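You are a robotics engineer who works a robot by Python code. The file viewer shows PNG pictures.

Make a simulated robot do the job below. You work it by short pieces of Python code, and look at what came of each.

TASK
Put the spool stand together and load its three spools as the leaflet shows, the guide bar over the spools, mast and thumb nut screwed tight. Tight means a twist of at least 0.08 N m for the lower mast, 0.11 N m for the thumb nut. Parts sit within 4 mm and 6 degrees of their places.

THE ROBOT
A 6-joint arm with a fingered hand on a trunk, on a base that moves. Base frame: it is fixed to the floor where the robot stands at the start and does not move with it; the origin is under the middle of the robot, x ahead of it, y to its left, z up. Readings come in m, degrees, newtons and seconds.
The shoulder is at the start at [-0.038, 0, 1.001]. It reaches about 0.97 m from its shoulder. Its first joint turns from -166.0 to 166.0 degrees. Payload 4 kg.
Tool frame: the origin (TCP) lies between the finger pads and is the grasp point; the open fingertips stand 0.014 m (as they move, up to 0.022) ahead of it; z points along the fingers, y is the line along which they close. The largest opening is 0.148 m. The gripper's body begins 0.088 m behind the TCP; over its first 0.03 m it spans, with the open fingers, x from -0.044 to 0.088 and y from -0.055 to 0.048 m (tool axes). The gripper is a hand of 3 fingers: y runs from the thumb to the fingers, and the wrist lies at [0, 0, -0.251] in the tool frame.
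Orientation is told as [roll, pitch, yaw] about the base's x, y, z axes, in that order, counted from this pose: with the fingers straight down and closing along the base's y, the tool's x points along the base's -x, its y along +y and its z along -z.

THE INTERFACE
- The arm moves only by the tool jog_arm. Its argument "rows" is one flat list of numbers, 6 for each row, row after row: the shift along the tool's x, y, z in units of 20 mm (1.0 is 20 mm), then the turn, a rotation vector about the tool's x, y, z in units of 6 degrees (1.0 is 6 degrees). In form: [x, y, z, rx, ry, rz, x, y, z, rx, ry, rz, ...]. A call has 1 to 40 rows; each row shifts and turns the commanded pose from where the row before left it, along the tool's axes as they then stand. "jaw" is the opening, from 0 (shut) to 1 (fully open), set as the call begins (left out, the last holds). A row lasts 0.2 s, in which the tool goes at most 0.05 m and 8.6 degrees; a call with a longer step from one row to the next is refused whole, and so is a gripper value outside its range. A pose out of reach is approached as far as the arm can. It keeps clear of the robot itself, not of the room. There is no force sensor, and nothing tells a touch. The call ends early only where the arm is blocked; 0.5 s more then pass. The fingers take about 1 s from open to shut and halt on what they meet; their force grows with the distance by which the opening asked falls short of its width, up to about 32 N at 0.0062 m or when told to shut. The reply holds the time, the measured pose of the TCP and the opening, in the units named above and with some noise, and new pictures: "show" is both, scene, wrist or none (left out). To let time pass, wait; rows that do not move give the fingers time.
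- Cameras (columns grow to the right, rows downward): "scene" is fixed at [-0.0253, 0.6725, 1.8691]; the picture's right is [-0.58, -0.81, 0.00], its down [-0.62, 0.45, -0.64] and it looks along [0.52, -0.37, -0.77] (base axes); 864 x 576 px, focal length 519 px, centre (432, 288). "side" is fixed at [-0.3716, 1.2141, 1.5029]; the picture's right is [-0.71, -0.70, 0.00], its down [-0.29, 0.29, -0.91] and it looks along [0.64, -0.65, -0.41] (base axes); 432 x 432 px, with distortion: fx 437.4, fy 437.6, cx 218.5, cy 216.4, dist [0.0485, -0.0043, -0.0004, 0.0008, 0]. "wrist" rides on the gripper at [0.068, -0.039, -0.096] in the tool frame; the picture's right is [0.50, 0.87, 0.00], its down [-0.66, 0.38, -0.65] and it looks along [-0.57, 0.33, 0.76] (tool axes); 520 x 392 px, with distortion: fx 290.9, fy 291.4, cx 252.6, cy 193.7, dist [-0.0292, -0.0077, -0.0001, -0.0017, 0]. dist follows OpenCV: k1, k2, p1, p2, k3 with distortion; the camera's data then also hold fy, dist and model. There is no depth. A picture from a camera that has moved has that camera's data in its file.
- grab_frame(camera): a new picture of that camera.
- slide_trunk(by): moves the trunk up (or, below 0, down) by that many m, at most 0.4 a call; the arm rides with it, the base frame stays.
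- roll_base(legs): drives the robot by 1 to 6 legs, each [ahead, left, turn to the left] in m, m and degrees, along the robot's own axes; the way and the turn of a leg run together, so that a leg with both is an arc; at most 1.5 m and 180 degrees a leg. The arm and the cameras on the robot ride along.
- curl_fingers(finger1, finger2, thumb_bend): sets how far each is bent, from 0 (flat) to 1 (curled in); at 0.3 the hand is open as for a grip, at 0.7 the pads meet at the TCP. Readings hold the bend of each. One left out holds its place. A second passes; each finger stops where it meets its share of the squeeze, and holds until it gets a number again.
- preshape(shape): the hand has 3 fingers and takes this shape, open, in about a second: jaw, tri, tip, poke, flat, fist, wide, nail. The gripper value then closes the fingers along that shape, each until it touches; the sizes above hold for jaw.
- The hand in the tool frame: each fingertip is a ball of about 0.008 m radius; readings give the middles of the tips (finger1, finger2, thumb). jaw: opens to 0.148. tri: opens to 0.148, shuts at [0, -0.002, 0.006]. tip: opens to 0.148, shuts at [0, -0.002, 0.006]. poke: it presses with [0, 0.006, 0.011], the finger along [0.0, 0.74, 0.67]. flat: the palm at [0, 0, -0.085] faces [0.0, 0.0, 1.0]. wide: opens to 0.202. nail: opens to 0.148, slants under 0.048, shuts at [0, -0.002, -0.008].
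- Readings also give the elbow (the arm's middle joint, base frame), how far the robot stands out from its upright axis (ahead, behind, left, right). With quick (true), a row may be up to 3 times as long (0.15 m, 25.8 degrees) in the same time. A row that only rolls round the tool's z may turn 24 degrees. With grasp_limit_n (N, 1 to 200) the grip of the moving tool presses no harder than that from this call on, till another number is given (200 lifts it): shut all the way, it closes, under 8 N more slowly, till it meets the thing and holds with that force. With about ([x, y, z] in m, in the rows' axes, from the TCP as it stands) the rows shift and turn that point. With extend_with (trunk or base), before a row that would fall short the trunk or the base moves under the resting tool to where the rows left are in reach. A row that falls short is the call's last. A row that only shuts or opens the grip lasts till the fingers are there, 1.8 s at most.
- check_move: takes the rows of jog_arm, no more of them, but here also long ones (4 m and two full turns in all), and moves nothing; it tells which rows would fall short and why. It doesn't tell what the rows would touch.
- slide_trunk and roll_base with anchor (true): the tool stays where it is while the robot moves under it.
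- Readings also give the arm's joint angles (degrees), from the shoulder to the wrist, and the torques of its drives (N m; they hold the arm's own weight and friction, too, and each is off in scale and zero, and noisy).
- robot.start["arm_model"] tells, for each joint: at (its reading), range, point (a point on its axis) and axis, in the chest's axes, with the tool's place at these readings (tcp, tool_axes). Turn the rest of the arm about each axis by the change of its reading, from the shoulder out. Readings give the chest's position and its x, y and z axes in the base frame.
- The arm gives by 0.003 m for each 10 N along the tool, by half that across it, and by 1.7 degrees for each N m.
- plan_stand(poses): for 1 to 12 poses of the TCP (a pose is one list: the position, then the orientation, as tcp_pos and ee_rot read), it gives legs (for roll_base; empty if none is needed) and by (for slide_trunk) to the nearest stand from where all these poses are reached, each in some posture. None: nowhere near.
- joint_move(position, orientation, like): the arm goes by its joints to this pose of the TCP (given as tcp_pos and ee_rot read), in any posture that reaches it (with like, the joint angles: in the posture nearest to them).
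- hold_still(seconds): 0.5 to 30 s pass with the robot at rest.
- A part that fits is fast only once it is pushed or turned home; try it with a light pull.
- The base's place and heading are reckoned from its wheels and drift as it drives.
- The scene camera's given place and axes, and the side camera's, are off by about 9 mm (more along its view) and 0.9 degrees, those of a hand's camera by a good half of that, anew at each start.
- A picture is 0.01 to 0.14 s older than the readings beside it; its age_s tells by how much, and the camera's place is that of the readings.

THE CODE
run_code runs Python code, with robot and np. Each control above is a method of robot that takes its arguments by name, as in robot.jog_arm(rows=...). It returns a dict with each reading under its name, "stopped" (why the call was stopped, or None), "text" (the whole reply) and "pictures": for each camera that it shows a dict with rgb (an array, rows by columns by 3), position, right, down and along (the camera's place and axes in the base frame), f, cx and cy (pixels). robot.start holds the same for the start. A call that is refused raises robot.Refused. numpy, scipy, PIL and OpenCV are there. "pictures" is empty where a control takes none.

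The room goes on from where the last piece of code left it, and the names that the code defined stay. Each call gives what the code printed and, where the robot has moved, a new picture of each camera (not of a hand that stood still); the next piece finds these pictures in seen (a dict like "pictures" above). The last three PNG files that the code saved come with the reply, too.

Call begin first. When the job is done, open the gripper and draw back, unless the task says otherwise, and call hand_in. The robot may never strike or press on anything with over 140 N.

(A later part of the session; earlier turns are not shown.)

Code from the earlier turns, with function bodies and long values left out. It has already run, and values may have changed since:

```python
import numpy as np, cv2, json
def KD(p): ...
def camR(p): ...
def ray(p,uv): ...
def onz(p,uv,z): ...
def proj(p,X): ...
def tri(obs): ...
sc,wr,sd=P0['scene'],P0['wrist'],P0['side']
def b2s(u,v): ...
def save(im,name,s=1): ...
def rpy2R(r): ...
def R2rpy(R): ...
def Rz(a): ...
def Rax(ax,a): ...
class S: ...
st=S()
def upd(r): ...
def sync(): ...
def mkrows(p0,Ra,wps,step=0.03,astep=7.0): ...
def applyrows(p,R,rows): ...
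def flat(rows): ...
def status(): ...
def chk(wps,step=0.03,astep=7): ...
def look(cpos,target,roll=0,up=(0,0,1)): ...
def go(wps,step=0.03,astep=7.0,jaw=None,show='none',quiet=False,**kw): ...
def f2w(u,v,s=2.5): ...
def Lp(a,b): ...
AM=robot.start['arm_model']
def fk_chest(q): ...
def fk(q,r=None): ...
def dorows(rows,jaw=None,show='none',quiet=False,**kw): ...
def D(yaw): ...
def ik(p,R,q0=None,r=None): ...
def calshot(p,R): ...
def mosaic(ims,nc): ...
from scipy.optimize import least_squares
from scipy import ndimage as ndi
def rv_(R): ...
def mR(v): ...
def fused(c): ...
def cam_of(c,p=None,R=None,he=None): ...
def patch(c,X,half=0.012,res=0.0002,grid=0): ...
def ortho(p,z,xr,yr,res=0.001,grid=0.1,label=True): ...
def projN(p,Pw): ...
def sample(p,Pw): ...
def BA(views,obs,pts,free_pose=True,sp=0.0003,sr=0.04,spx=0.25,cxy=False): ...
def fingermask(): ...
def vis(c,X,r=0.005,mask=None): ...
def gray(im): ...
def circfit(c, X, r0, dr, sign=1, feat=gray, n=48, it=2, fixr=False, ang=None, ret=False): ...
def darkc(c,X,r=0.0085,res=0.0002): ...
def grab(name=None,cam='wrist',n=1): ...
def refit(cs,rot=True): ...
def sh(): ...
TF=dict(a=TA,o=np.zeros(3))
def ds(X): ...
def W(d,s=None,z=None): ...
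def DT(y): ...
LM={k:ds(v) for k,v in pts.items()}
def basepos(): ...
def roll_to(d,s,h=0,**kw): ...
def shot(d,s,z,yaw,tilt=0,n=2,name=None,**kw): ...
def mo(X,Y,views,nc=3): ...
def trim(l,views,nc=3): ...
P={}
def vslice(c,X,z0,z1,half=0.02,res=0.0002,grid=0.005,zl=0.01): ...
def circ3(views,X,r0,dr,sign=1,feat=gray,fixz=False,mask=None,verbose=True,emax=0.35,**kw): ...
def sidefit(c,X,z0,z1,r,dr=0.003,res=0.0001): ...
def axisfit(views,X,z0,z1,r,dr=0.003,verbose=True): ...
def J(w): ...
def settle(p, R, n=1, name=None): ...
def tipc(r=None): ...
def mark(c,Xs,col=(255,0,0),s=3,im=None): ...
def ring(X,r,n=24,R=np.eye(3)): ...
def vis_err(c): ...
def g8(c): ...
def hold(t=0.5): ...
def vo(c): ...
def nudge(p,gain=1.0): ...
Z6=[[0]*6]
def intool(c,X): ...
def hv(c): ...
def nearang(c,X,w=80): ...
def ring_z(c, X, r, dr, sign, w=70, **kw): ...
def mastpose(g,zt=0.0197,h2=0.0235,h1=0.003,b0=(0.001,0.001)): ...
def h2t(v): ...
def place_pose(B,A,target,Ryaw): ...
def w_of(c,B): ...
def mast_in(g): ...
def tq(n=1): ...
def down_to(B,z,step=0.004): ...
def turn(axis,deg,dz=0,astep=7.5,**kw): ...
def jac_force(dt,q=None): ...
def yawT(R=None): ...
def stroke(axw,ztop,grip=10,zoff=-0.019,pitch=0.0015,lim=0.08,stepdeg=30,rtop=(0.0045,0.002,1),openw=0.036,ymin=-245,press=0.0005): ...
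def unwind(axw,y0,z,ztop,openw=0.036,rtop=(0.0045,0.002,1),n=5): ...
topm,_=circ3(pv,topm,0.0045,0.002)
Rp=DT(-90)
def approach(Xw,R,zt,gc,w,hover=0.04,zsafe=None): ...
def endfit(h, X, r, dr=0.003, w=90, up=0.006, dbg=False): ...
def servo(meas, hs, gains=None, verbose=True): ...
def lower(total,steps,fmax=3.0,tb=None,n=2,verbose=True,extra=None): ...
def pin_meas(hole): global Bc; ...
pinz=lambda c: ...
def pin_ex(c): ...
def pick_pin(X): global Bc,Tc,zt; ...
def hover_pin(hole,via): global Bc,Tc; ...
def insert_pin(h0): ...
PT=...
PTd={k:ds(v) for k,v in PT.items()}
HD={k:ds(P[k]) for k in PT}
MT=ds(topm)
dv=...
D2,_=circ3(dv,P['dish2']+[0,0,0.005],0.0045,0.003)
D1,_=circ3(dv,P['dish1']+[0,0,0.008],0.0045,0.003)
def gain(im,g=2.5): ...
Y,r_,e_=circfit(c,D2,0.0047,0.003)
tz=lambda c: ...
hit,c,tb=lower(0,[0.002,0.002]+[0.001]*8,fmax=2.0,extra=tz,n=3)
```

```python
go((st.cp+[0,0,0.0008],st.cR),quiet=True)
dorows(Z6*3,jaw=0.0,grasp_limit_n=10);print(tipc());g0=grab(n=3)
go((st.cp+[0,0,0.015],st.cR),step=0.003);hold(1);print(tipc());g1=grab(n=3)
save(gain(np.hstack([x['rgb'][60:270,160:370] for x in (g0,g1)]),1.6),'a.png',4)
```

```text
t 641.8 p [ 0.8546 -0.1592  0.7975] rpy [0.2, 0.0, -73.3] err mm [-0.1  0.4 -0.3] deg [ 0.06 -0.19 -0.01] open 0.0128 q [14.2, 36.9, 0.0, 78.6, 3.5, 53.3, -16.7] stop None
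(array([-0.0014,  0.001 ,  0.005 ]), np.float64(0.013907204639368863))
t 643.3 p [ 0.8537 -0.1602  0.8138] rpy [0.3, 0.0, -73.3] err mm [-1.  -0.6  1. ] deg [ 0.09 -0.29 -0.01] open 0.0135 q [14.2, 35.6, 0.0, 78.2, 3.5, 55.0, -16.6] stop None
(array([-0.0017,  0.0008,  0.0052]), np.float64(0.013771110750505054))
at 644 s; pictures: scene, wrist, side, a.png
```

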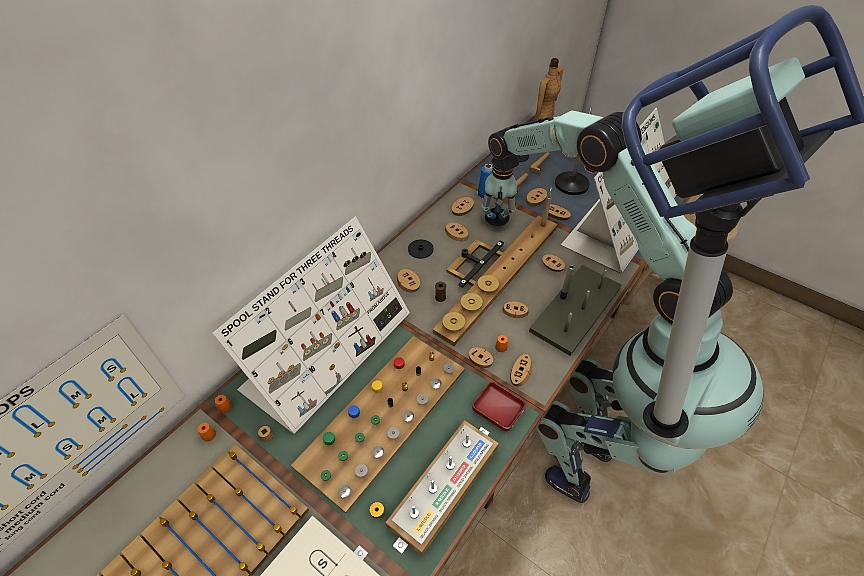

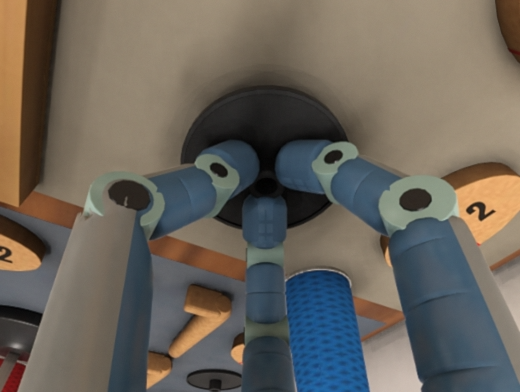

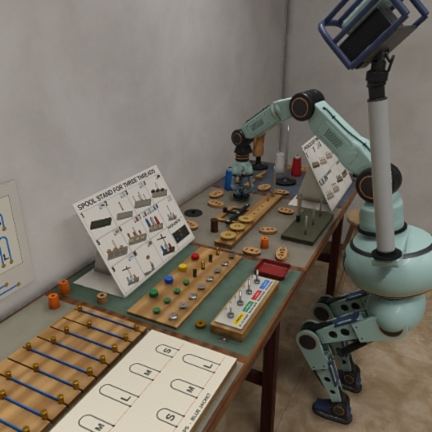

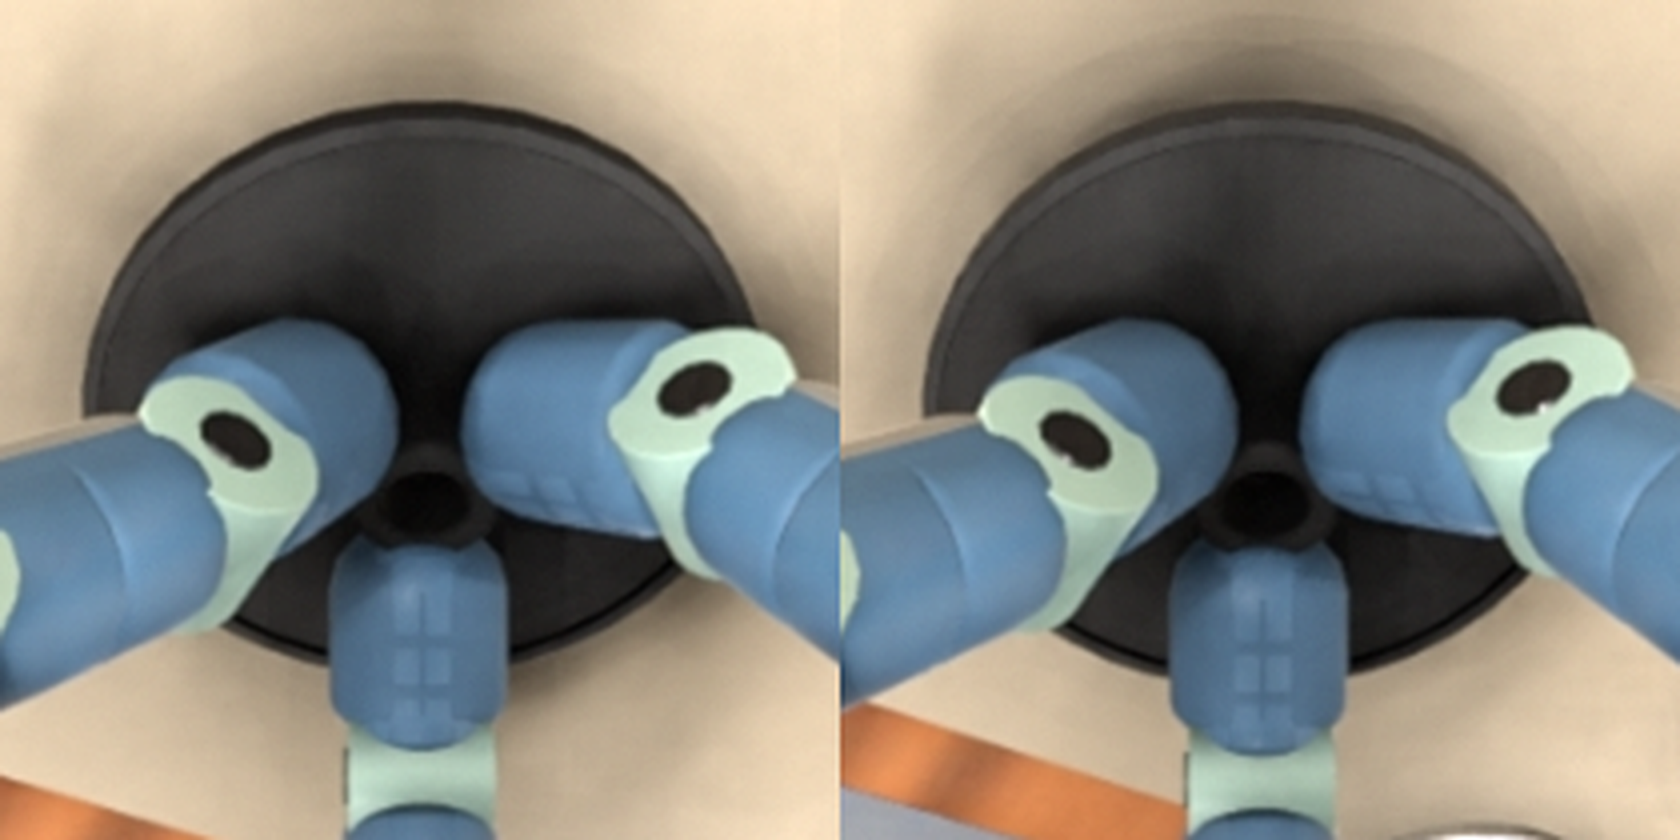

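```python
def fmask(c,dil=3):
    im=cv2.GaussianBlur(c['rgb'],(0,0),0.8).astype(int);r,g,b=im[...,0],im[...,1],im[...,2]
    m=((b-r>10)&(b-r<90)&(r>0.25*b))|((g-r>8)&(b>r-4))
    return cv2.dilate(m.astype('u1'),np.ones((2*dil+1,2*dil+1),'u1'))
def tiltR(a,b): return mR([-b,a,0])   # axis leans by a toward +x, b toward +y
def edges(c,X,Rr,rg,mask,feat=gray):
    r,z,which,sign,dr=rg[:5];feat=rg[5] if len(rg)>5 else feat
    a0=np.mean(nearang(c,X))
    if which=='all': th=np.linspace(0,360,48,endpoint=False)
    elif which[0]=='near': th=a0+np.linspace(-which[1],which[1],40)
    elif which[0]=='far': th=a0+180+np.linspace(-which[1],which[1],40)
    th=np.radians(th);e=np.c_[np.cos(th),np.sin(th),0*th]@Rr.T;C=X+Rr@[0,0,z]
    rr=np.linspace(r-dr,r+dr,61);Pw=C+rr[None,:,None]*e[:,None,:]
    g=feat(sample(c,Pw));dg=ndi.gaussian_filter1d(g,max(1,0.0003/(rr[1]-rr[0])),axis=1,order=1,mode='nearest')*sign
    k=dg.argmax(1);out=[]
    uvs=projN(c,Pw)
    for i in range(len(th)):
        if k[i] in (0,60) or dg[i,k[i]]<=0: continue
        a,b,cc=dg[i,k[i]-1:k[i]+2];off=0.5*(a-cc)/(a-2*b+cc) if abs(a-2*b+cc)>1e-9 else 0
        uv=uvs[i,k[i]]+off*(uvs[i,k[i]+1]-uvs[i,k[i]-1])/2
        if not(2<uv[0]<517 and 2<uv[1]<389): continue
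        if mask is not None and mask[int(round(uv[1])),int(round(uv[0]))]: continue
        out.append(uv)
    return np.array(out).reshape(-1,2)
def rays(c,uv):
    K,d=KD(c);n=cv2.undistortPoints(np.array(uv,float)[:,None],K,d)[:,0];return np.c_[n,np.ones(len(n))]@camR(c).T
def ringfit(views,X,rings,tilt=(0,0),sig=(5,5,5,5),mask='auto',it=3,verbose=True,free=None,prior=None):
    # sig: prior sd of xy (mm), z (mm), tilt (deg)
    if isinstance(views,dict): views=[views]
    x=np.r_[np.array(X)*1e3,np.array(tilt,float)];x0=x.copy();sg=np.array([sig[0],sig[0],sig[1],sig[2],sig[2]])
    ms=[fmask(c) if isinstance(mask,str) else mask for c in views]
    for k in range(it):
        Rr=tiltR(*np.radians(x[3:]));E=[]
        for c,m in zip(views,ms):
            for j,rg in enumerate(rings):
                rg2=list(rg);rg2[4]=rg[4]*(1 if k<it-1 else 0.6)
                uv=edges(c,x[:3]*1e-3,Rr,rg2,m)
                if len(uv): E.append((c,j,uv,rays(c,uv)))
        def res(x):
            Rr=tiltR(*np.radians(x[3:]));n=Rr[:,2];o=[]
            for c,j,uv,v in E:
                C=x[:3]*1e-3+n*rings[j][1];t=((C-c['position'])@n)/(v@n)
                o.append((np.linalg.norm(c['position']+v*t[:,None]-C,axis=1)-rings[j][0])*1e3)
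            return o
        f=lambda x:np.concatenate([r/0.3 for r in res(x)]+[(x-x0)/sg]+([] if prior is None else [prior(x)]))
        x=least_squares(f,x,loss='soft_l1',f_scale=1).x
    if verbose: print('fit',np.round(x,2),[(j,len(r),round(np.median(r),2),round(np.std(r),2)) for (c,j,_,_),r in zip(E,res(x))])
    ringfit.E=E
    return x[:3]*1e-3,x[3:]
def showfit(c,X,tilt,rings,box,name='a.png',s=4,g=1):
    Rr=tiltR(*np.radians(tilt));im=gain(cv2.resize(c['rgb'],None,fx=s,fy=s,interpolation=cv2.INTER_CUBIC),g)
    for rg in rings: mark(c,ring(X+Rr@[0,0,rg[1]],rg[0],40 if rg[0]>0.012 else 16,Rr),im=im,s=s)
    im=im[box[0]*s:box[1]*s,box[2]*s:box[3]*s]
    if name: save(im,name)
    return im
DISH=[(0.0385,0,('near',80),1,0.004),(0.0385,0.005,('far',80),1,0.004),(0.0047,0.0145,'all',1,0.002)]
X,t=ringfit(dv[1:3]+[c],np.r_[D2[:2],0.780],DISH,sig=(5,5,0.01));print(ds(X))
X,t=ringfit([c],X,DISH)
for g in (g0,g1): Xh,th=ringfit(hv(g),[0.001,0.001,-0.0175],DISH)
showfit(hv(g1),Xh,th,DISH,(60,270,160,370),g=2);
```

```text
fit [ 856.93 -159.3   778.54    0.01   -0.  ] [(0, 40, np.float64(-1.01), np.float64(0.37)), (1, 40, np.float64(-0.12), np.float64(0.25)), (2, 48, np.float64(-0.01), np.float64(0.43)), (0, 40, np.float64(-0.64), np.float64(0.42)), (1, 40, np.float64(-0.21), np.float64(0.3)), (2, 48, np.float64(0.35), np.float64(0.38)), (0, 27, np.float64(-0.18), np.float64(0.13)), (1, 24, np.float64(-0.44), np.float64(0.23)), (2, 48, np.float64(-0.04), np.float64(0.24))]
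[0.7749 0.399  0.7785]
fit [ 856.9  -159.63  778.15    0.38   -0.26] [(0, 27, np.float64(-0.01), np.float64(0.05)), (1, 24, np.float64(0.03), np.float64(0.37)), (2, 48, np.float64(0.04), np.float64(0.12))]
fit [  2.66   1.29 -19.7    0.46   0.78] [(0, 37, np.float64(-0.03), np.float64(0.18)), (1, 14, np.float64(0.02), np.float64(0.1)), (2, 23, np.float64(0.0), np.float64(0.21))]
fit [  3.07   1.47 -19.4   -1.6   -0.53] [(0, 37, np.float64(-0.04), np.float64(0.2)), (1, 15, np.float64(0.03), np.float64(0.07)), (2, 27, np.float64(0.05), np.float64(0.17))]
at 644 s; pictures: a.png
```

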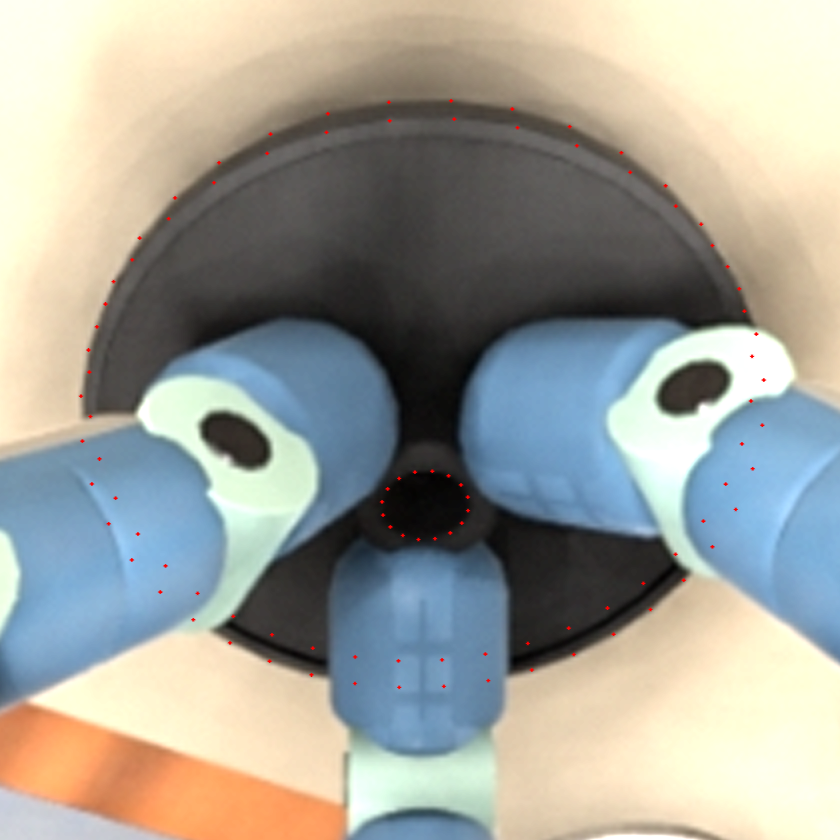

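```python
def dimfit(E,X,rings,fixz=None):
    # flat part: solve centre and every ring's radius and height
    n=len(rings);x0=np.r_[X[:2],[r[0] for r in rings],[X[2]+r[1] for r in rings]]*1e3
    views=list({id(e[0]):e[0] for e in E}.values());vi={id(v):i for i,v in enumerate(views)}
    def f(y):
        x=y[:len(x0)];dp=y[len(x0):].reshape(-1,3);o=[]
        for c,j,uv,v in E:
            pos=c['position']*1e3+dp[vi[id(c)]];t=(x[2+n+j]-pos[2])/v[:,2]
            o.append((np.linalg.norm(pos[:2]+v[:,:2]*t[:,None]-x[:2],axis=1)-x[2+j])/0.2)
        return np.concatenate(o+[dp.ravel()/0.3,(x-x0)/3])
    s=least_squares(f,np.r_[x0,np.zeros(3*len(views))],loss='soft_l1');x=s.x
    print('centre',ds(np.r_[x[:2],0]*1e-3),'r',np.round(x[2:2+n],2),'z',np.round(x[2+n:2+2*n],2),'rms',np.std(s.fun)*0.2);return x
X,t=ringfit(dv[1:3]+[c],np.r_[D2[:2],0.780],DISH,sig=(5,5,0.01),verbose=False);x=dimfit(ringfit.E,X,DISH)
X,t=ringfit(dv[3:5],np.r_[D1[:2],0.780],DISH,sig=(5,5,0.01),verbose=False);x=dimfit(ringfit.E,X,DISH)
go((np.r_[st.cp[:2],1.0],st.cR),step=0.015,quiet=True)
go((W(0.56,0.30,1.0),Rp),step=0.02)
g2=grab(n=2);Xh,th=ringfit(hv(g2),[0.001,0.001,-0.0175],DISH)
```

```text
centre [0.7744 0.3984 0.    ] r [37.97 38.07  4.68] z [781.45 784.61 794.58] rms 0.1612196420984076
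centre [0.8797 0.1589 0.    ] r [37.75 37.82  4.52] z [782.24 785.43 795.51] rms 0.16241640680982297
t 650.1 p [ 0.6239 -0.1263  1.0004] rpy [0.4, -0.1, -73.2] err mm [ 1.3 -0.   0.4] deg [ 0.02 -0.41  0.09] open 0.0144 q [8.4, -9.3, 0.0, 115.0, 1.9, 62.7, -9.8] stop None
fit [  2.79   1.26 -19.3   -0.13   1.24] [(0, 37, np.float64(-0.03), np.float64(0.41)), (1, 14, np.float64(-0.01), np.float64(0.05)), (2, 20, np.float64(0.03), np.float64(0.12))]
at 650 s; pictures: scene, wrist, side
```

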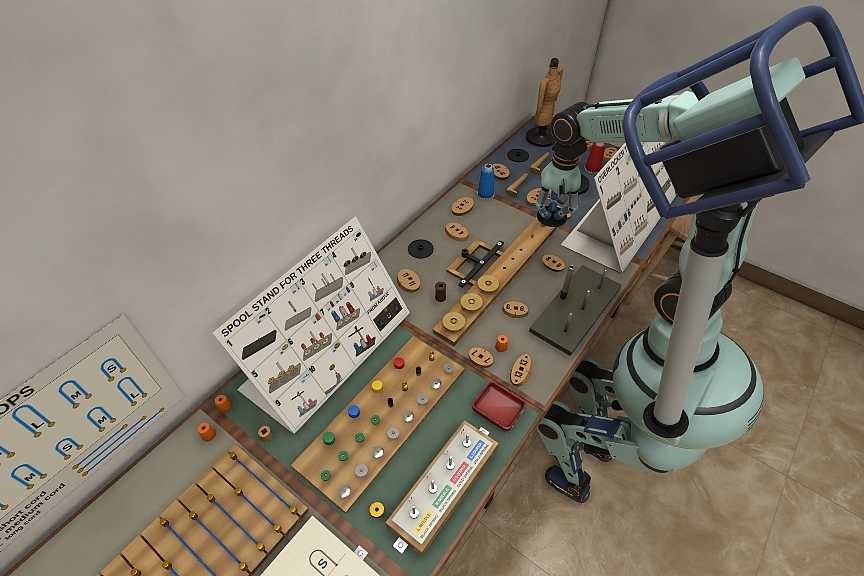

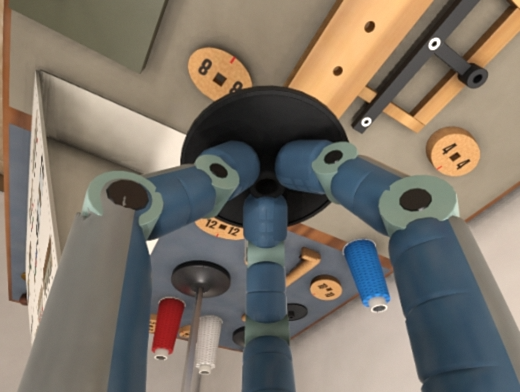

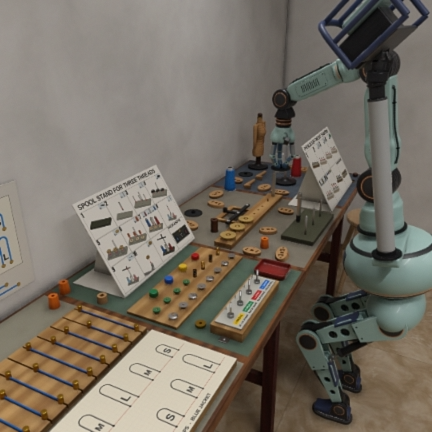

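```python
DISH=[(0.038,0,('near',80),1,0.004),(0.038,0.0032,('far',80),1,0.004),(0.0047,0.0133,'all',1,0.002)]
def rigid2(A,B,w=None,sa=None):
    A=np.array(A)[:,:2];B=np.array(B)[:,:2];ca=A.mean(0)
    f=lambda x:np.r_[(((A-ca)@Rz(x[2])[:2,:2].T+ca+x[:2]*1e-3-B)*1e3).ravel()/0.4,x[2]/(sa or 5)]
    s=least_squares(f,[0,0,0],loss='soft_l1');x=s.x
    return (lambda X:np.r_[Rz(x[2])[:2,:2]@(np.array(X)[:2]-ca)+ca+x[:2]*1e-3,X[2]]),x,s.fun[:-1]*0.4
Tm,x,e=rigid2([LM[k] for k in HD],[HD[k] for k in HD]);print(x,e)
LM2={k:Tm(v)+[0,0,0.0007] for k,v in LM.items() if k[0]=='d'};LM2['mast']=MT.copy();print(LM2,PTd,HD)
def reloc(views,keys=('mast','d6','d8','d7','d13'),occl=None,big=False):
    for rnd in range(2):
        A=[];B=[];nm=[]
        for c in views:
            m=fmask(c)
            if occl is not None: m=m|occl
            for k in keys:
                X=W(LM2[k])
                if not vis(c,X,0.008,m): continue
                if k=='mast':
                    Y,r,e=circfit(c,X,0.0045,0.004 if rnd==0 else 0.002,it=4)
                    if e>0.25 or abs(r-0.0045)>0.0005: continue
                else:
                    if ray(c,proj(c,X))[1][2]>-0.55: continue
                    Y=darkc(c,X)
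                    if Y is None or np.linalg.norm(Y-X)>(0.008 if rnd==0 else 0.003): continue
                A.append(X);B.append(Y);nm.append(k)
        Tm,x,e=rigid2(A,B,sa=0.5)
        TF['o']=Tm(TF['o']);TF['a']+=x[2]
        print('reloc',np.round(x,2),nm,np.round(e,1) if rnd else '')
def occ_disc(c,X,r):
    m=np.zeros((392,520),'u1');cv2.fillPoly(m,[projN(hv(c),ring(X,r,40)).round().astype('i4')],1);return m
roll_to(0.10,0.22)
Rp=DT(-90)
rv=[shot(0.52,0.25,1.0,-30),shot(0.50,0.22,1.0,-90),shot(0.48,0.26,1.0,-75)]
refit(rv)
oc=occ_disc(rv[0],Xh,0.042)
reloc(rv,occl=oc)
save(np.hstack([mark(c,[W(v) for v in list(LM2.values())+list(PTd.values())],s=2)[:500] for c in rv[:2]]),'a.png',0.8)
```

```text
[-1.8095  0.5777  0.3233] [-0.0678  0.1555  0.1391 -0.1082 -0.0655 -0.0407]
{'d6': array([0.5362, 0.1355, 0.7933]), 'd8': array([0.541 , 0.3455, 0.7935]), 'd7': array([ 0.5228, -0.0463,  0.7931]), 'd13': array([ 0.4256, -0.0155,  0.7931]), 'mast': array([0.4539, 0.237 , 0.9212])} {'hL': array([0.3958, 0.1452, 0.8726]), 'hM': array([0.3951, 0.2355, 0.8726]), 'hR': array([0.394 , 0.3282, 0.8725])} {'hL': array([0.3957, 0.1447, 0.8006]), 'hM': array([0.395 , 0.2368, 0.8011]), 'hR': array([0.3946, 0.3285, 0.8012])}
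base (array([0.1014, 0.2187]), np.float64(-0.8121901903686055)) None ['robot x, y, heading: [0.16, -0.1803, 15.9]', 'stands out: [0.385, 0.316, 0.345, 0.26]']
refit [ 1.4374 -0.1271 -0.0874] [ 0.0503  0.0949 -0.1054]
reloc [ 1.04 -0.36  0.04] ['d6', 'd8', 'mast'] 
reloc [-0. -0.  0.] ['d6', 'd8', 'mast'] [ 0.1  0.3 -0.2  0.1  0.1 -0.6]
at 657 s; pictures: scene, wrist, side, a.png
```

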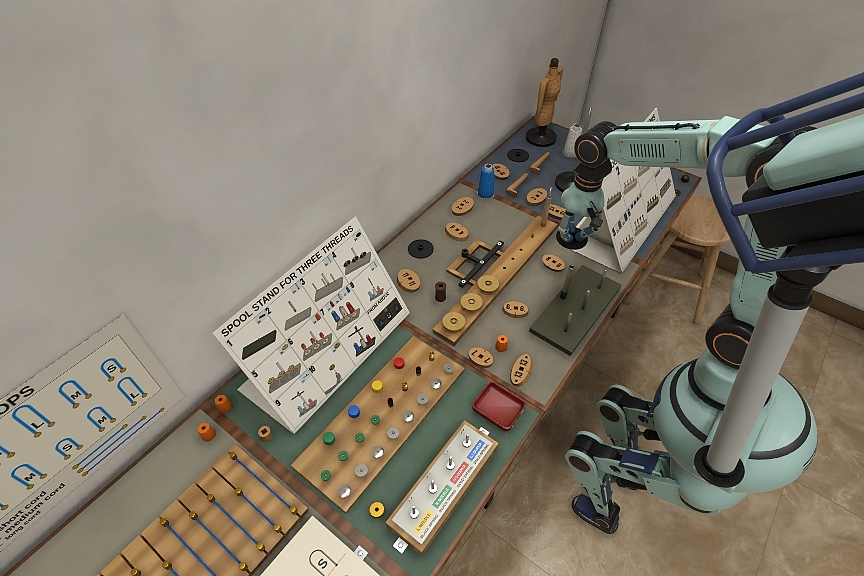

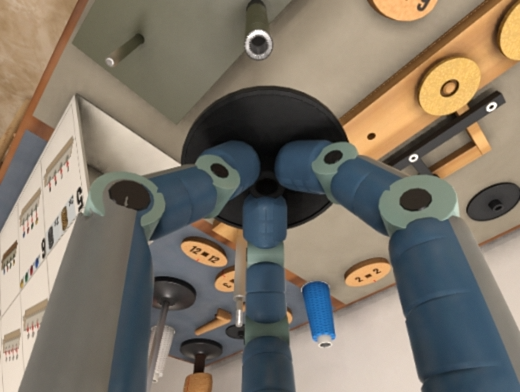

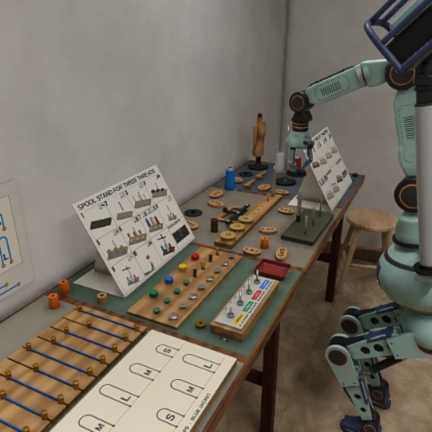

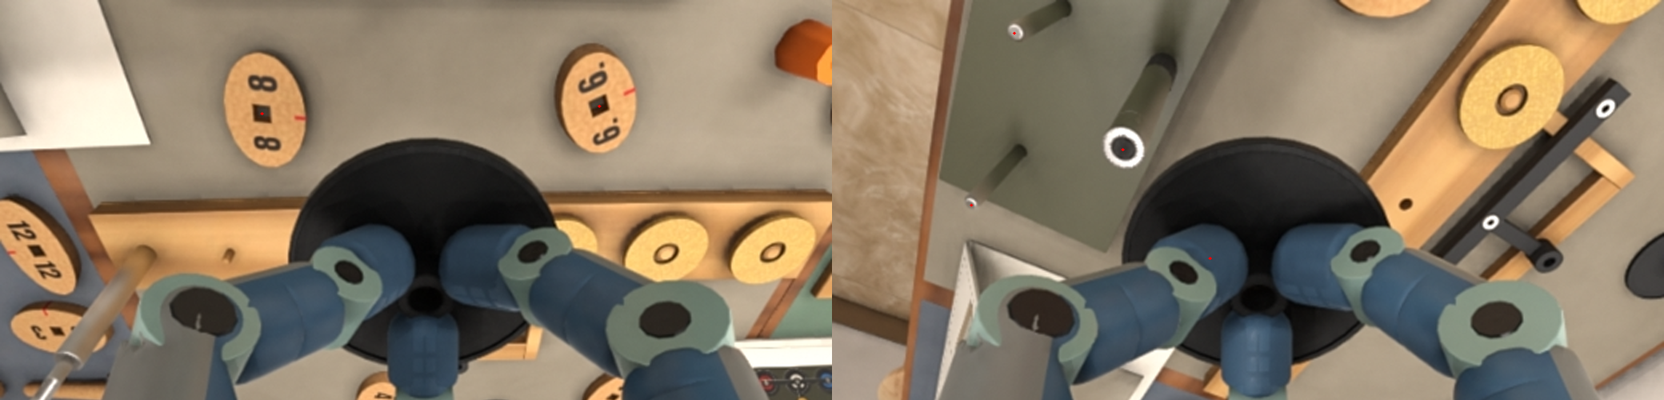

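```python
held=dict(X=Xh.copy(),t=th.copy(),rings=DISH,z=-0.0165)
def inhand(c,verbose=False,sz=0.7):
    X0=held['X'].copy();X0[2]=held['z']
    X,t=ringfit(hv(c),X0,held['rings'],tilt=held['t'],sig=(5,sz,5),verbose=verbose);held['X']=X;held['t']=t;return X,t
def axis_pt(X,t,h): return X+tiltR(*np.radians(t))@[0,0,h]
def over(target,Ryaw,hs,zsafe=None,level=True):
    c=grab(n=2);X,t=inhand(c,True)
    p,R=place_pose(X,axis_pt(X,t if level else [0,0],0.05),target+[0,0,hs[0]+0.004],Ryaw)
    wp=[(np.r_[st.cp[:2],zsafe],st.cR),(np.r_[p[:2],zsafe],R)] if zsafe else []
    go(wp+[(p,R)],step=0.02,quiet=True);hold()
    c=grab(n=2);X,t=inhand(c,True)
    st.cR=mR(0.5*rv_(c['fR']@st.cR.T))@st.cR;st.cp=st.cp+0.7*(c['fp']-st.cp)
    p,R=place_pose(X,axis_pt(X,t if level else [0,0],0.05),target+[0,0,hs[0]+0.002],Ryaw);go((p,R),quiet=True);hold()
    def m(c):
        X,t=inhand(c);return w_of(c,X),target
    return servo(m,hs)
def hex_(c):
    X,t=inhand(c,sz=3);return 'z %.4f'%w_of(c,X)[2]+str(np.round(X*1e3,1))+str(np.round(t,1))+'\n'
tgt=W(PTd['hR'])
c,Bw,Tw=over(tgt,Rp,[0.012,0.009,0.006,0.004],zsafe=0.99)
hit,c,tb=lower(0,[0.002]*6,fmax=2.0,extra=hex_)
showfit(hv(c),held['X'],held['t'],DISH,(60,270,160,370),g=2);
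```

```text
fit [  1.93   0.94 -16.28  -1.8   -1.01] [(0, 37, np.float64(0.03), np.float64(0.15)), (1, 14, np.float64(0.01), np.float64(0.07)), (2, 18, np.float64(-0.09), np.float64(0.13))]
fit [  1.93   0.84 -16.66  -1.43   0.23] [(0, 37, np.float64(0.05), np.float64(0.21)), (1, 15, np.float64(0.02), np.float64(0.07)), (2, 21, np.float64(-0.13), np.float64(0.19))]
diff [  0.09  -0.35 -13.85] | diff [  0.27  -0.43 -12.32] | diff [-0.45  0.33 -9.74] | diff [ 0.67  0.67 -5.58] | final diff [-0.71 -0.37 -4.67]
2.0/2.6 [ 1.2  0.  -0.5] z 0.8746[  1.9   0.8 -16.7][-0.5  0.7]
 | 4.0/5.0 [-0.1  0.6 -0.4] z 0.8722[  1.9   0.8 -16.7][-0.5  0.8]
 | 6.0/6.8 [-0.1  0.1 -0.4] z 0.8702[  1.9   0.8 -16.9][-1.5 -0.8]
 | 8.0/9.0 [-0.2 -0.1 -0.2] z 0.8680[  2.    0.9 -16.8][-2.  -0.9]
 | 10.0/10.8 [-1.2  0.7  0.2] z 0.8663[  1.9   0.8 -16.8][-1.9 -1. ]
 | 12.0/12.3 [-0.7  0.5  0.1] z 0.8647[  2.    0.9 -16.9][-2.  -1.1]
 |
at 674 s; pictures: scene, wrist, side, a.png
```

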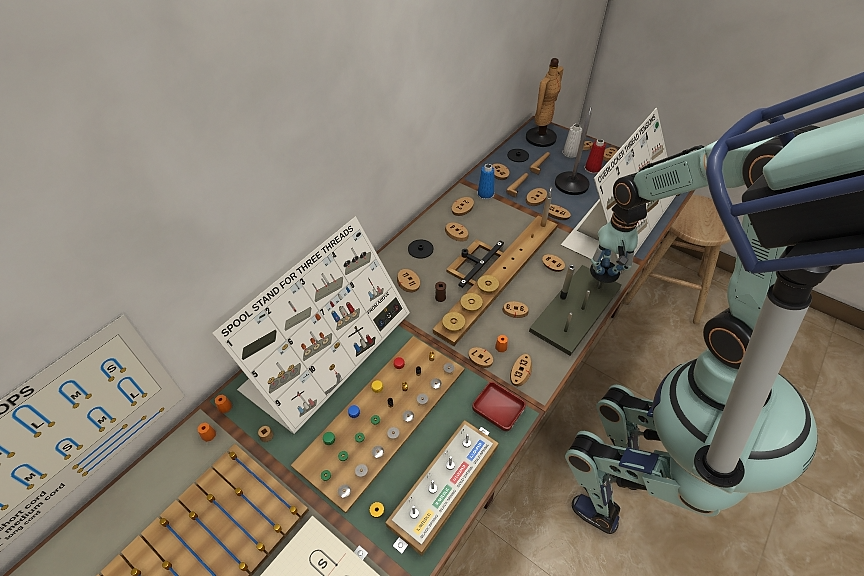

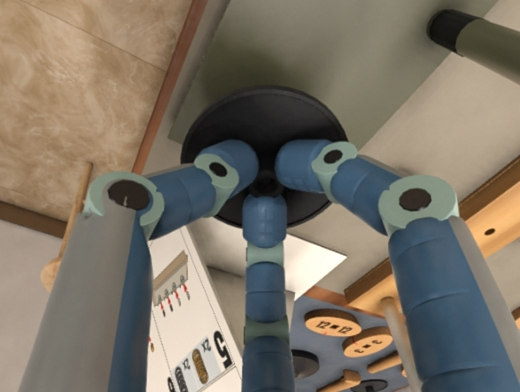

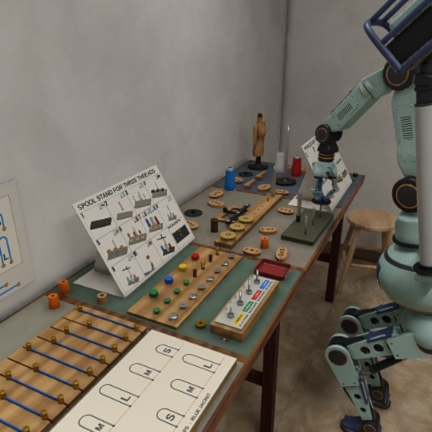

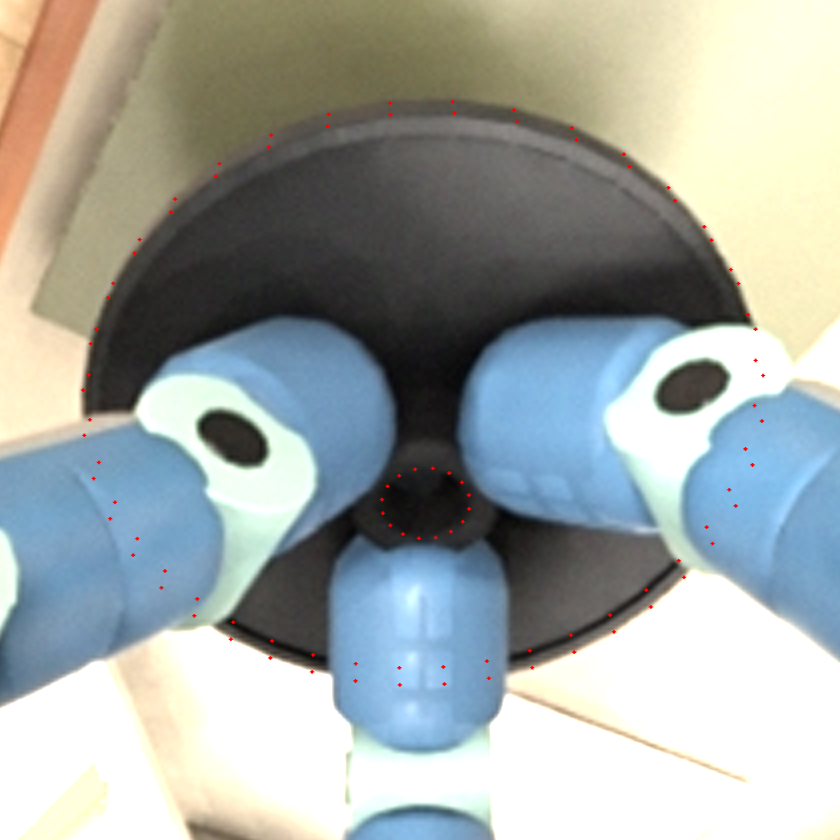

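```python
def links(q,r):
    C=np.array(r['chest axes']).T;T=np.eye(4);Ts=[];axs=[];ps=[]
    for i in range(7):
        ax=np.array(AM['axis'][i]);pt=np.array(AM['point'][i])
        if np.linalg.norm(ax)<.5: continue
        ps.append(C@(T[:3,:3]@pt+T[:3,3]));axs.append(C@T[:3,:3]@ax)
        R=Rax(ax,q[i]-AM['at'][i]);A=np.eye(4);A[:3,:3]=R;A[:3,3]=pt-R@pt;T=T@A;Ts.append(C@T[:3,:3])
    return np.array(ps),np.array(axs),Ts
def gfeat(r):
    ps,axs,Ts=links(r['joint angles'],r);F=np.zeros((6,24))
    for j in range(6):
        for k in range(j,6):
            F[j,4*k]=np.cross(axs[j],ps[k]-ps[j])[2]
            for m in range(3): F[j,4*k+1+m]=np.cross(axs[j],Ts[k][:,m])[2]
    return F
IDX=[0,1,3,4,5,6]
def fitgrav():
    global GW,GO
    L=[l for l in st.log if l['opening']>0.02 and 'joint torques' in l]
    Fs=np.array([gfeat(l) for l in L]);Tq=np.array([l['joint torques'] for l in L])[:,IDX]
    sd=np.array([0.25,0.25,0.15,0.05,0.06,0.028])
    A=np.concatenate([Fs,np.tile(np.eye(6),(len(L),1,1))],2)/sd[None,:,None];b=Tq/sd
    A=A.reshape(-1,30);b=b.ravel();w=np.ones(len(b))
    for i in range(6):
        x=np.linalg.solve((A.T*w)@A+1e-2*np.eye(30),(A.T*w)@b);r=A@x-b;w=1/(1+(r/2)**2)
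    GW,GO=x[:24],x[24:];print(len(L),'res sd',np.round(np.median(abs(r.reshape(-1,6)),0)*1.48*sd,3),'offsets',GO)
fitgrav()
def tres(r=None):
    r=r or st.r;t=np.array(r['joint torques'],float);t[IDX]-=gfeat(r)@GW+GO;return t
def tq(n=1):
    a=[tres()]
    for i in range(n-1): a.append(tres(hold()))
    return np.mean(a,0)
zb=w_of(c,held['X'])[2];print(zb)
hit,c,tb=lower(0,[0.005,0.005,0.01,0.01,0.01,0.01,zb-0.8011-0.05-0.004]+[0.0015]*6,fmax=2.5,extra=lambda c:'z %.4f\n'%w_of(c,held['X'])[2])
save(gain(c['rgb'][60:330,130:400],1.5),'a.png',3)
```

```text
256 res sd [0.278 0.322 0.219 0.045 0.055 0.032] offsets [-0.0193  1.5457 -0.7231  0.006  -0.0606 -0.0415]
0.8646859052975736
5.0/5.6 [-0.6  0.4  0.2] z 0.8591
 | 10.0/10.0 [-1.1  0.1 -0.1] z 0.8547
 | 20.0/20.7 [-0.9 -0.1 -0.8] z 0.8440
 | 30.0/30.7 [-1.3  0.3  0.4] z 0.8340
 | 40.0/40.4 [-0.7  0.1  0.8] z 0.8243
 | 50.0/50.4 [-0.4  0.1  0.1] z 0.8143
 | 59.6/59.3 [-0.8  0.8 -0.7] z 0.8055
 | 61.1/61.6 [-0.7  0.1 -0.8] z 0.8031
 | 62.6/62.9 [-1.  -0.6 -0.6] z 0.8018
 | 64.1/64.1 [-1.   0.2 -0.3] z 0.8006
 | 65.6/64.5 [ 0.3  0.1 -5.3] z 0.8002
 | CONTACT
at 692 s; pictures: scene, wrist, side, a.png
```

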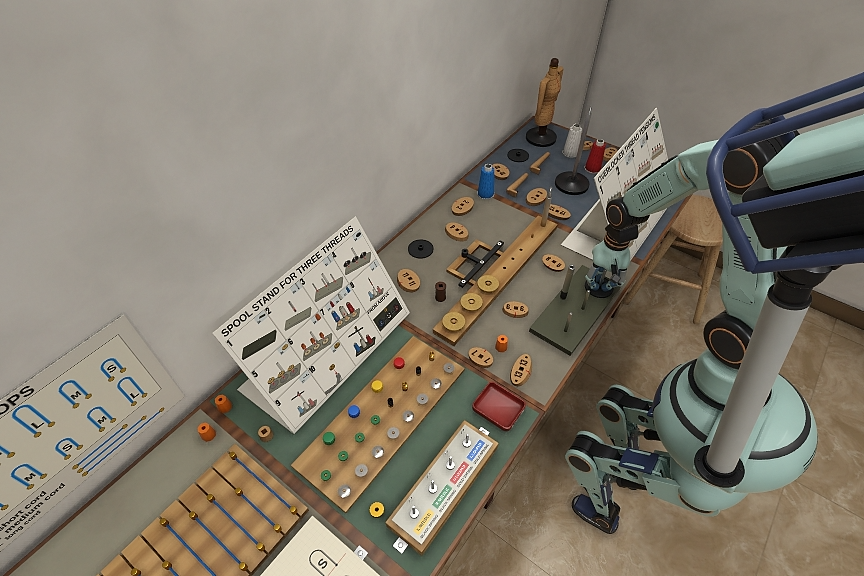

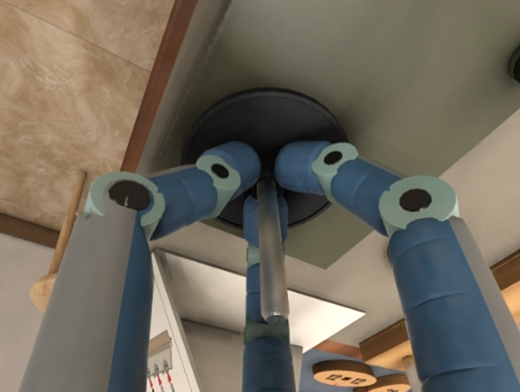

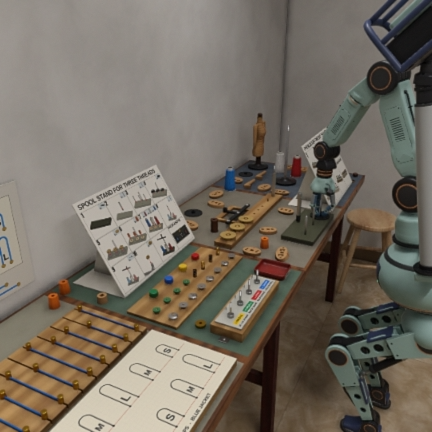

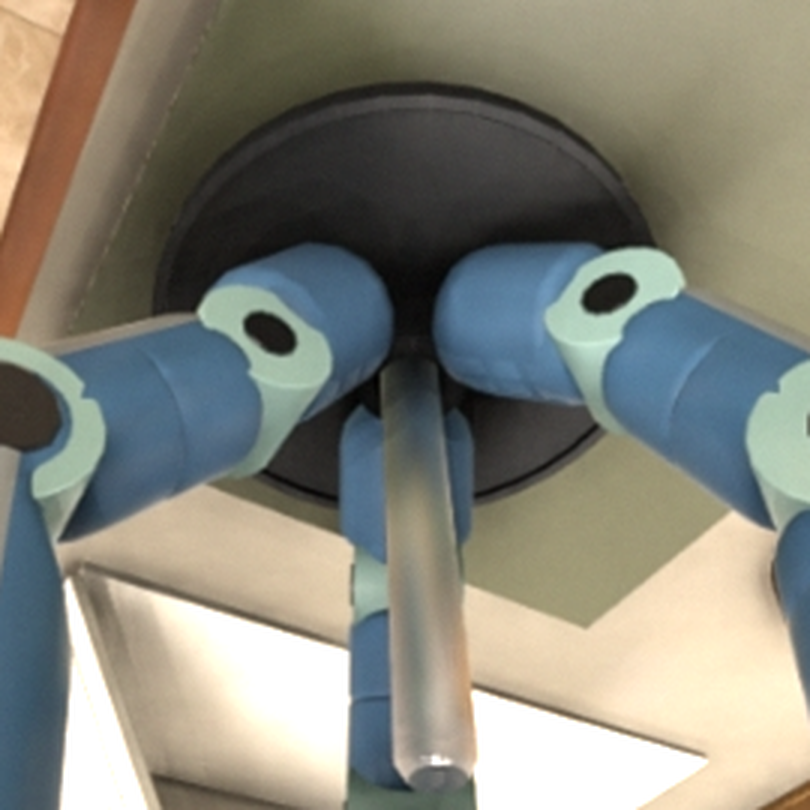

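```python
def release(w,up,back=0.0012,step=0.012):
    if back: go((st.cp+[0,0,back],st.cR),quiet=True)
    dorows(Z6*4,jaw=J(w),quiet=True)
    go((np.r_[st.cp[:2],up],st.cR),step=step,quiet=True)
release(0.03,1.0)
go((W(0.50,0.2,1.02),Rp),quiet=True)
roll_to(0.245,0.19)
print(ik(W(0.88,0.159,0.80),Rp),ik(W(0.88,0.159,0.9),Rp))
dv=[shot(0.80,0.15,0.90,-60),shot(0.85,0.13,0.87,-110)]
refit(dv)
X,t=ringfit(dv,W(0.8797,0.159,0.7815),DISH,sig=(5,2,0.01));print(ds(X))
def pick_dish(X,R,zsafe=None):
    c=approach(X,R,X[2]+0.0225,[0,0.001,0],0.036,hover=0.03,zsafe=zsafe)
    Xd,t=ringfit(c,X,DISH,sig=(5,0.5,0.01));e=intool(c,Xd)-[0,0.001,0];print('dish in tool',e*1e3)
    if np.linalg.norm(e[:2])>0.0012: go((st.cp+st.cR@np.r_[e[:2],0],st.cR),quiet=True)
    hit,c,tb=lower(0,[0.002]+[0.001]*8,fmax=2.0,extra=lambda c:'%.4f'%c['fp'][2],n=3)
    assert hit
    go((st.cp+[0,0,0.0008],st.cR),quiet=True)
    dorows(Z6*3,jaw=0.0,grasp_limit_n=10,quiet=True);g0=grab(n=2);print(st.r['opening'],tipc())
    held.update(X=np.array([0.001,0.001,-0.0165]),t=np.zeros(2),rings=DISH,z=-0.0165);inhand(g0,True,2)
    go((st.cp+[0,0,0.015],st.cR),step=0.003,quiet=True);hold(1);g1=grab(n=2);inhand(g1,True,2)
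    showfit(hv(g1),held['X'],held['t'],DISH,(60,270,160,370),g=2,s=3)
pick_dish(X,Rp)
```

```text
base (array([0.2386, 0.1918]), np.float64(-0.3514983113908805)) None ['robot x, y, heading: [0.2847, -0.1156, 16.4]', 'stands out: [0.45, 0.315, 0.345, 0.26]']
(array([-3.2641, 48.6507,  0.    , 53.7344, -0.7007, 66.3003,  2.9428]), np.float64(2.3637279951529854e-14)) (array([-3.3648, 43.7704,  0.    , 46.5959, -0.675 , 78.3194,  2.8974]), np.float64(1.360055744218602e-08))
refit [-0.6141 -0.5342  0.1393] [0.007  0.0298 0.0608]
fit [889.34 101.15 780.38  -0.     0.  ] [(0, 26, np.float64(0.25), np.float64(0.19)), (1, 31, np.float64(-0.15), np.float64(0.27)), (2, 31, np.float64(-0.31), np.float64(0.21)), (0, 40, np.float64(-0.08), np.float64(0.25)), (1, 24, np.float64(0.38), np.float64(0.28)), (2, 18, np.float64(-0.36), np.float64(0.23))]
[0.88   0.1585 0.7804]
approach err [-0.14  0.47 -0.56]
fit [888.66 102.28 781.43  -0.     0.  ] [(0, 31, np.float64(-0.0), np.float64(0.15)), (1, 23, np.float64(0.12), np.float64(0.38)), (2, 48, np.float64(-0.05), np.float64(0.13))]
dish in tool [ 0.6832 -0.327  20.8959]
2.0/2.2 [ 0.5  0.4 -0.4] 0.8006 | 3.0/3.1 [ 0.   0.  -0.2] 0.7997 | 4.0/4.6 [-0.  -0.2 -0.7] 0.7982 | 5.0/5.0 [-1.2 -0.1 -2.4] 0.7978 | CONTACT
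0.0118 (array([0.0005, 0.0017, 0.0057]), np.float64(0.013297593828395755))
fit [ -0.7    1.26 -16.55  -0.01   0.28] [(0, 38, np.float64(0.0), np.float64(0.14)), (1, 13, np.float64(-0.01), np.float64(0.07)), (2, 22, np.float64(-0.05), np.float64(0.15))]
fit [ -0.81   1.25 -16.46  -0.2    1.36] [(0, 38, np.float64(0.02), np.float64(0.2)), (1, 13, np.float64(-0.01), np.float64(0.06)), (2, 18, np.float64(-0.06), np.float64(0.16))]
at 722 s; pictures: scene, wrist, side, a.png
```

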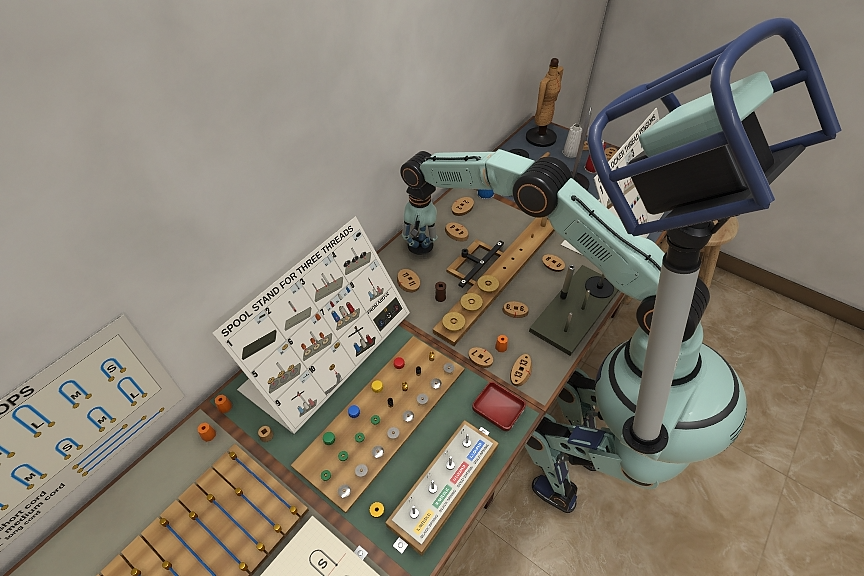

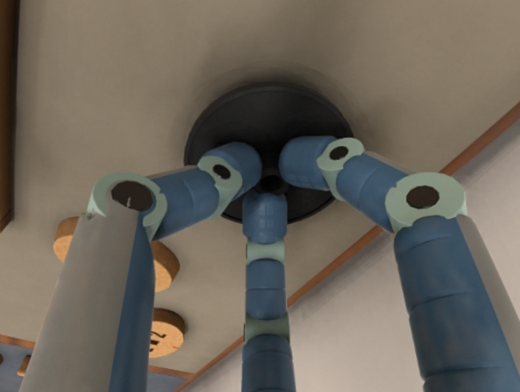

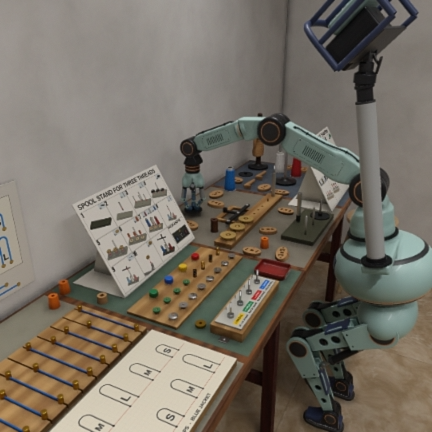

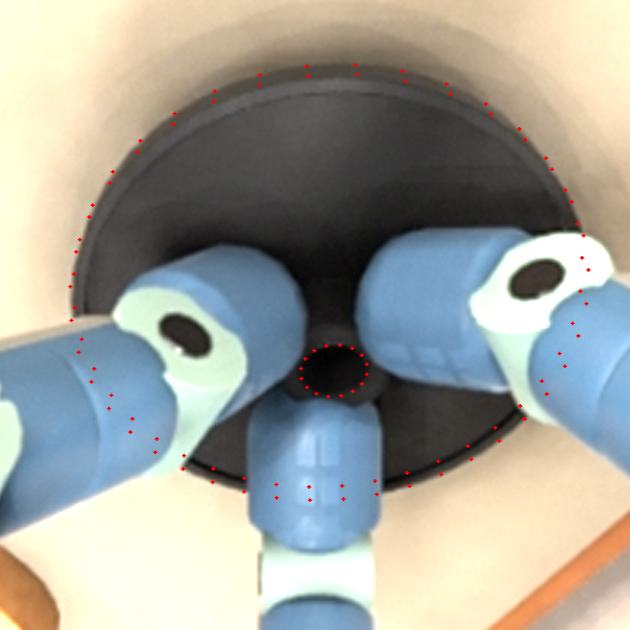

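```python
def home(occr=0.042,z=1.0):
    global Rp
    roll_to(0.10,0.22)
    rv=[shot(0.52,0.25,z,-30),shot(0.50,0.22,z,-90),shot(0.48,0.20,z,-75),shot(0.47,0.235,z,-100)]
    refit(rv);oc=occ_disc(rv[0],held['X'],occr) if occr else None
    reloc(rv,occl=oc);Rp=DT(-90);return rv
def slide_on(k,zend,R=None,zsafe=0.99,fmax=2.5,mid=0.01):
    R=Rp if R is None else R
    c,Bw,Tw=over(W(PTd[k]),R,[0.012,0.009,0.006,0.004],zsafe=zsafe)
    hit,c,tb=lower(0,[0.002]*6,fmax=2.0,extra=hex_)
    if hit: return False
    zb=w_of(c,held['X'])[2];tot=zb-zend-0.004;n=int(np.ceil(tot/mid))
    hit,c,tb=lower(0,[tot/n]*n+[0.0015]*7,fmax=fmax,tb=tb,extra=lambda c:'z %.4f\n'%w_of(c,held['X'])[2])
    zb=w_of(c,held['X'])[2];print('end',zb,hit);return hit and abs(zb-zend)<0.0025
go([(np.r_[st.cp[:2],0.88],st.cR),(W(0.75,0.18,0.96),Rp),(W(0.60,0.2,1.0),Rp)],step=0.02,quiet=True)
home()
ok=slide_on('hM',0.8011,mid=0.007);print(ok)
```

```text
base (array([0.102 , 0.2155]), np.float64(-0.5514983113908798)) None ['robot x, y, heading: [0.1608, -0.1777, 16.2]', 'stands out: [0.406, 0.316, 0.344, 0.26]']
refit [ 1.9048 -0.0479 -0.6495] [-0.025   0.1083  0.0626]
reloc [-0.75  0.52 -0.05] ['d6', 'd8', 'mast', 'd6'] 
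reloc [-0.  0. -0.] ['d6', 'd8', 'mast', 'd6'] [ 0.2  0.2 -0.3  0.1  0.4 -0.3 -0.3  0. ]
fit [ -0.71   1.92 -16.67   0.51  -0.49] [(0, 37, np.float64(0.01), np.float64(0.25)), (1, 13, np.float64(-0.06), np.float64(0.6)), (2, 22, np.float64(-0.13), np.float64(0.17))]
fit [ -0.73   1.57 -16.61   0.44   1.88] [(0, 38, np.float64(0.03), np.float64(0.3)), (1, 13, np.float64(-0.0), np.float64(0.86)), (2, 19, np.float64(-0.12), np.float64(0.21))]
diff [ -0.58  -0.06 -14.49] | diff [ -0.59   0.1  -11.05] | diff [ 0.46  0.23 -9.38] | diff [ 0.35 -0.48 -6.08] | final diff [-0.44 -0.34 -4.2 ]
2.0/1.9 [-0.4 -0.2  0.4] z 0.8748[ -0.8   1.7 -16.6][0.2 1.4]
 | 4.0/4.2 [-0.6  0.6  0.4] z 0.8726[ -0.9   1.7 -16.4][0.1 1.4]
 | 6.0/6.6 [-0.6  0.5  0.6] z 0.8700[ -0.9   1.8 -16.7][ 0.1 -0. ]
 | 8.0/9.3 [-0.7  0.4  0. ] z 0.8675[ -0.9   1.7 -16.5][-0.3  0.3]
 | 10.0/10.5 [-0.3  0.5 -0.7] z 0.8662[ -0.8   1.7 -16.5][-0.1  0.1]
 | 12.0/12.8 [-0.4  0.1 -0.1] z 0.8641[ -1.    1.6 -16.3][0.3 0.2]
 | 
6.6/6.0 [-0.5  0.   0.1] z 0.8580
 | 13.1/12.2 [-0.1  0.4 -0.4] z 0.8519
 | 19.7/18.8 [ 0.2 -0.1 -0.4] z 0.8453
 | 26.2/26.1 [-0.6 -0.1  0.1] z 0.8380
 | 32.8/31.9 [ 1.4 -0.1 -0.2] z 0.8322
 | 39.3/39.0 [-0.8  0.2  0.4] z 0.8251
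 | 45.9/46.1 [-0.9  0.5  0.4] z 0.8180
 | 52.4/52.2 [-0.5 -0.1 -0.5] z 0.8119
 | 59.0/58.7 [-0.4  0.7  0.3] z 0.8054
 | 60.5/60.1 [-0.4  0.2 -0.4] z 0.8040
 | 62.0/62.1 [-0.6  0.1 -0.7] z 0.8020
 | 63.5/63.1 [-0.3  0.1 -2.3] z 0.8010
 | 65.0/63.1 [ 0.   0.2 -6.1] z 0.8009
 | CONTACT
end 0.8009448872487365 True
True
at 770 s; pictures: scene, wrist, side
```

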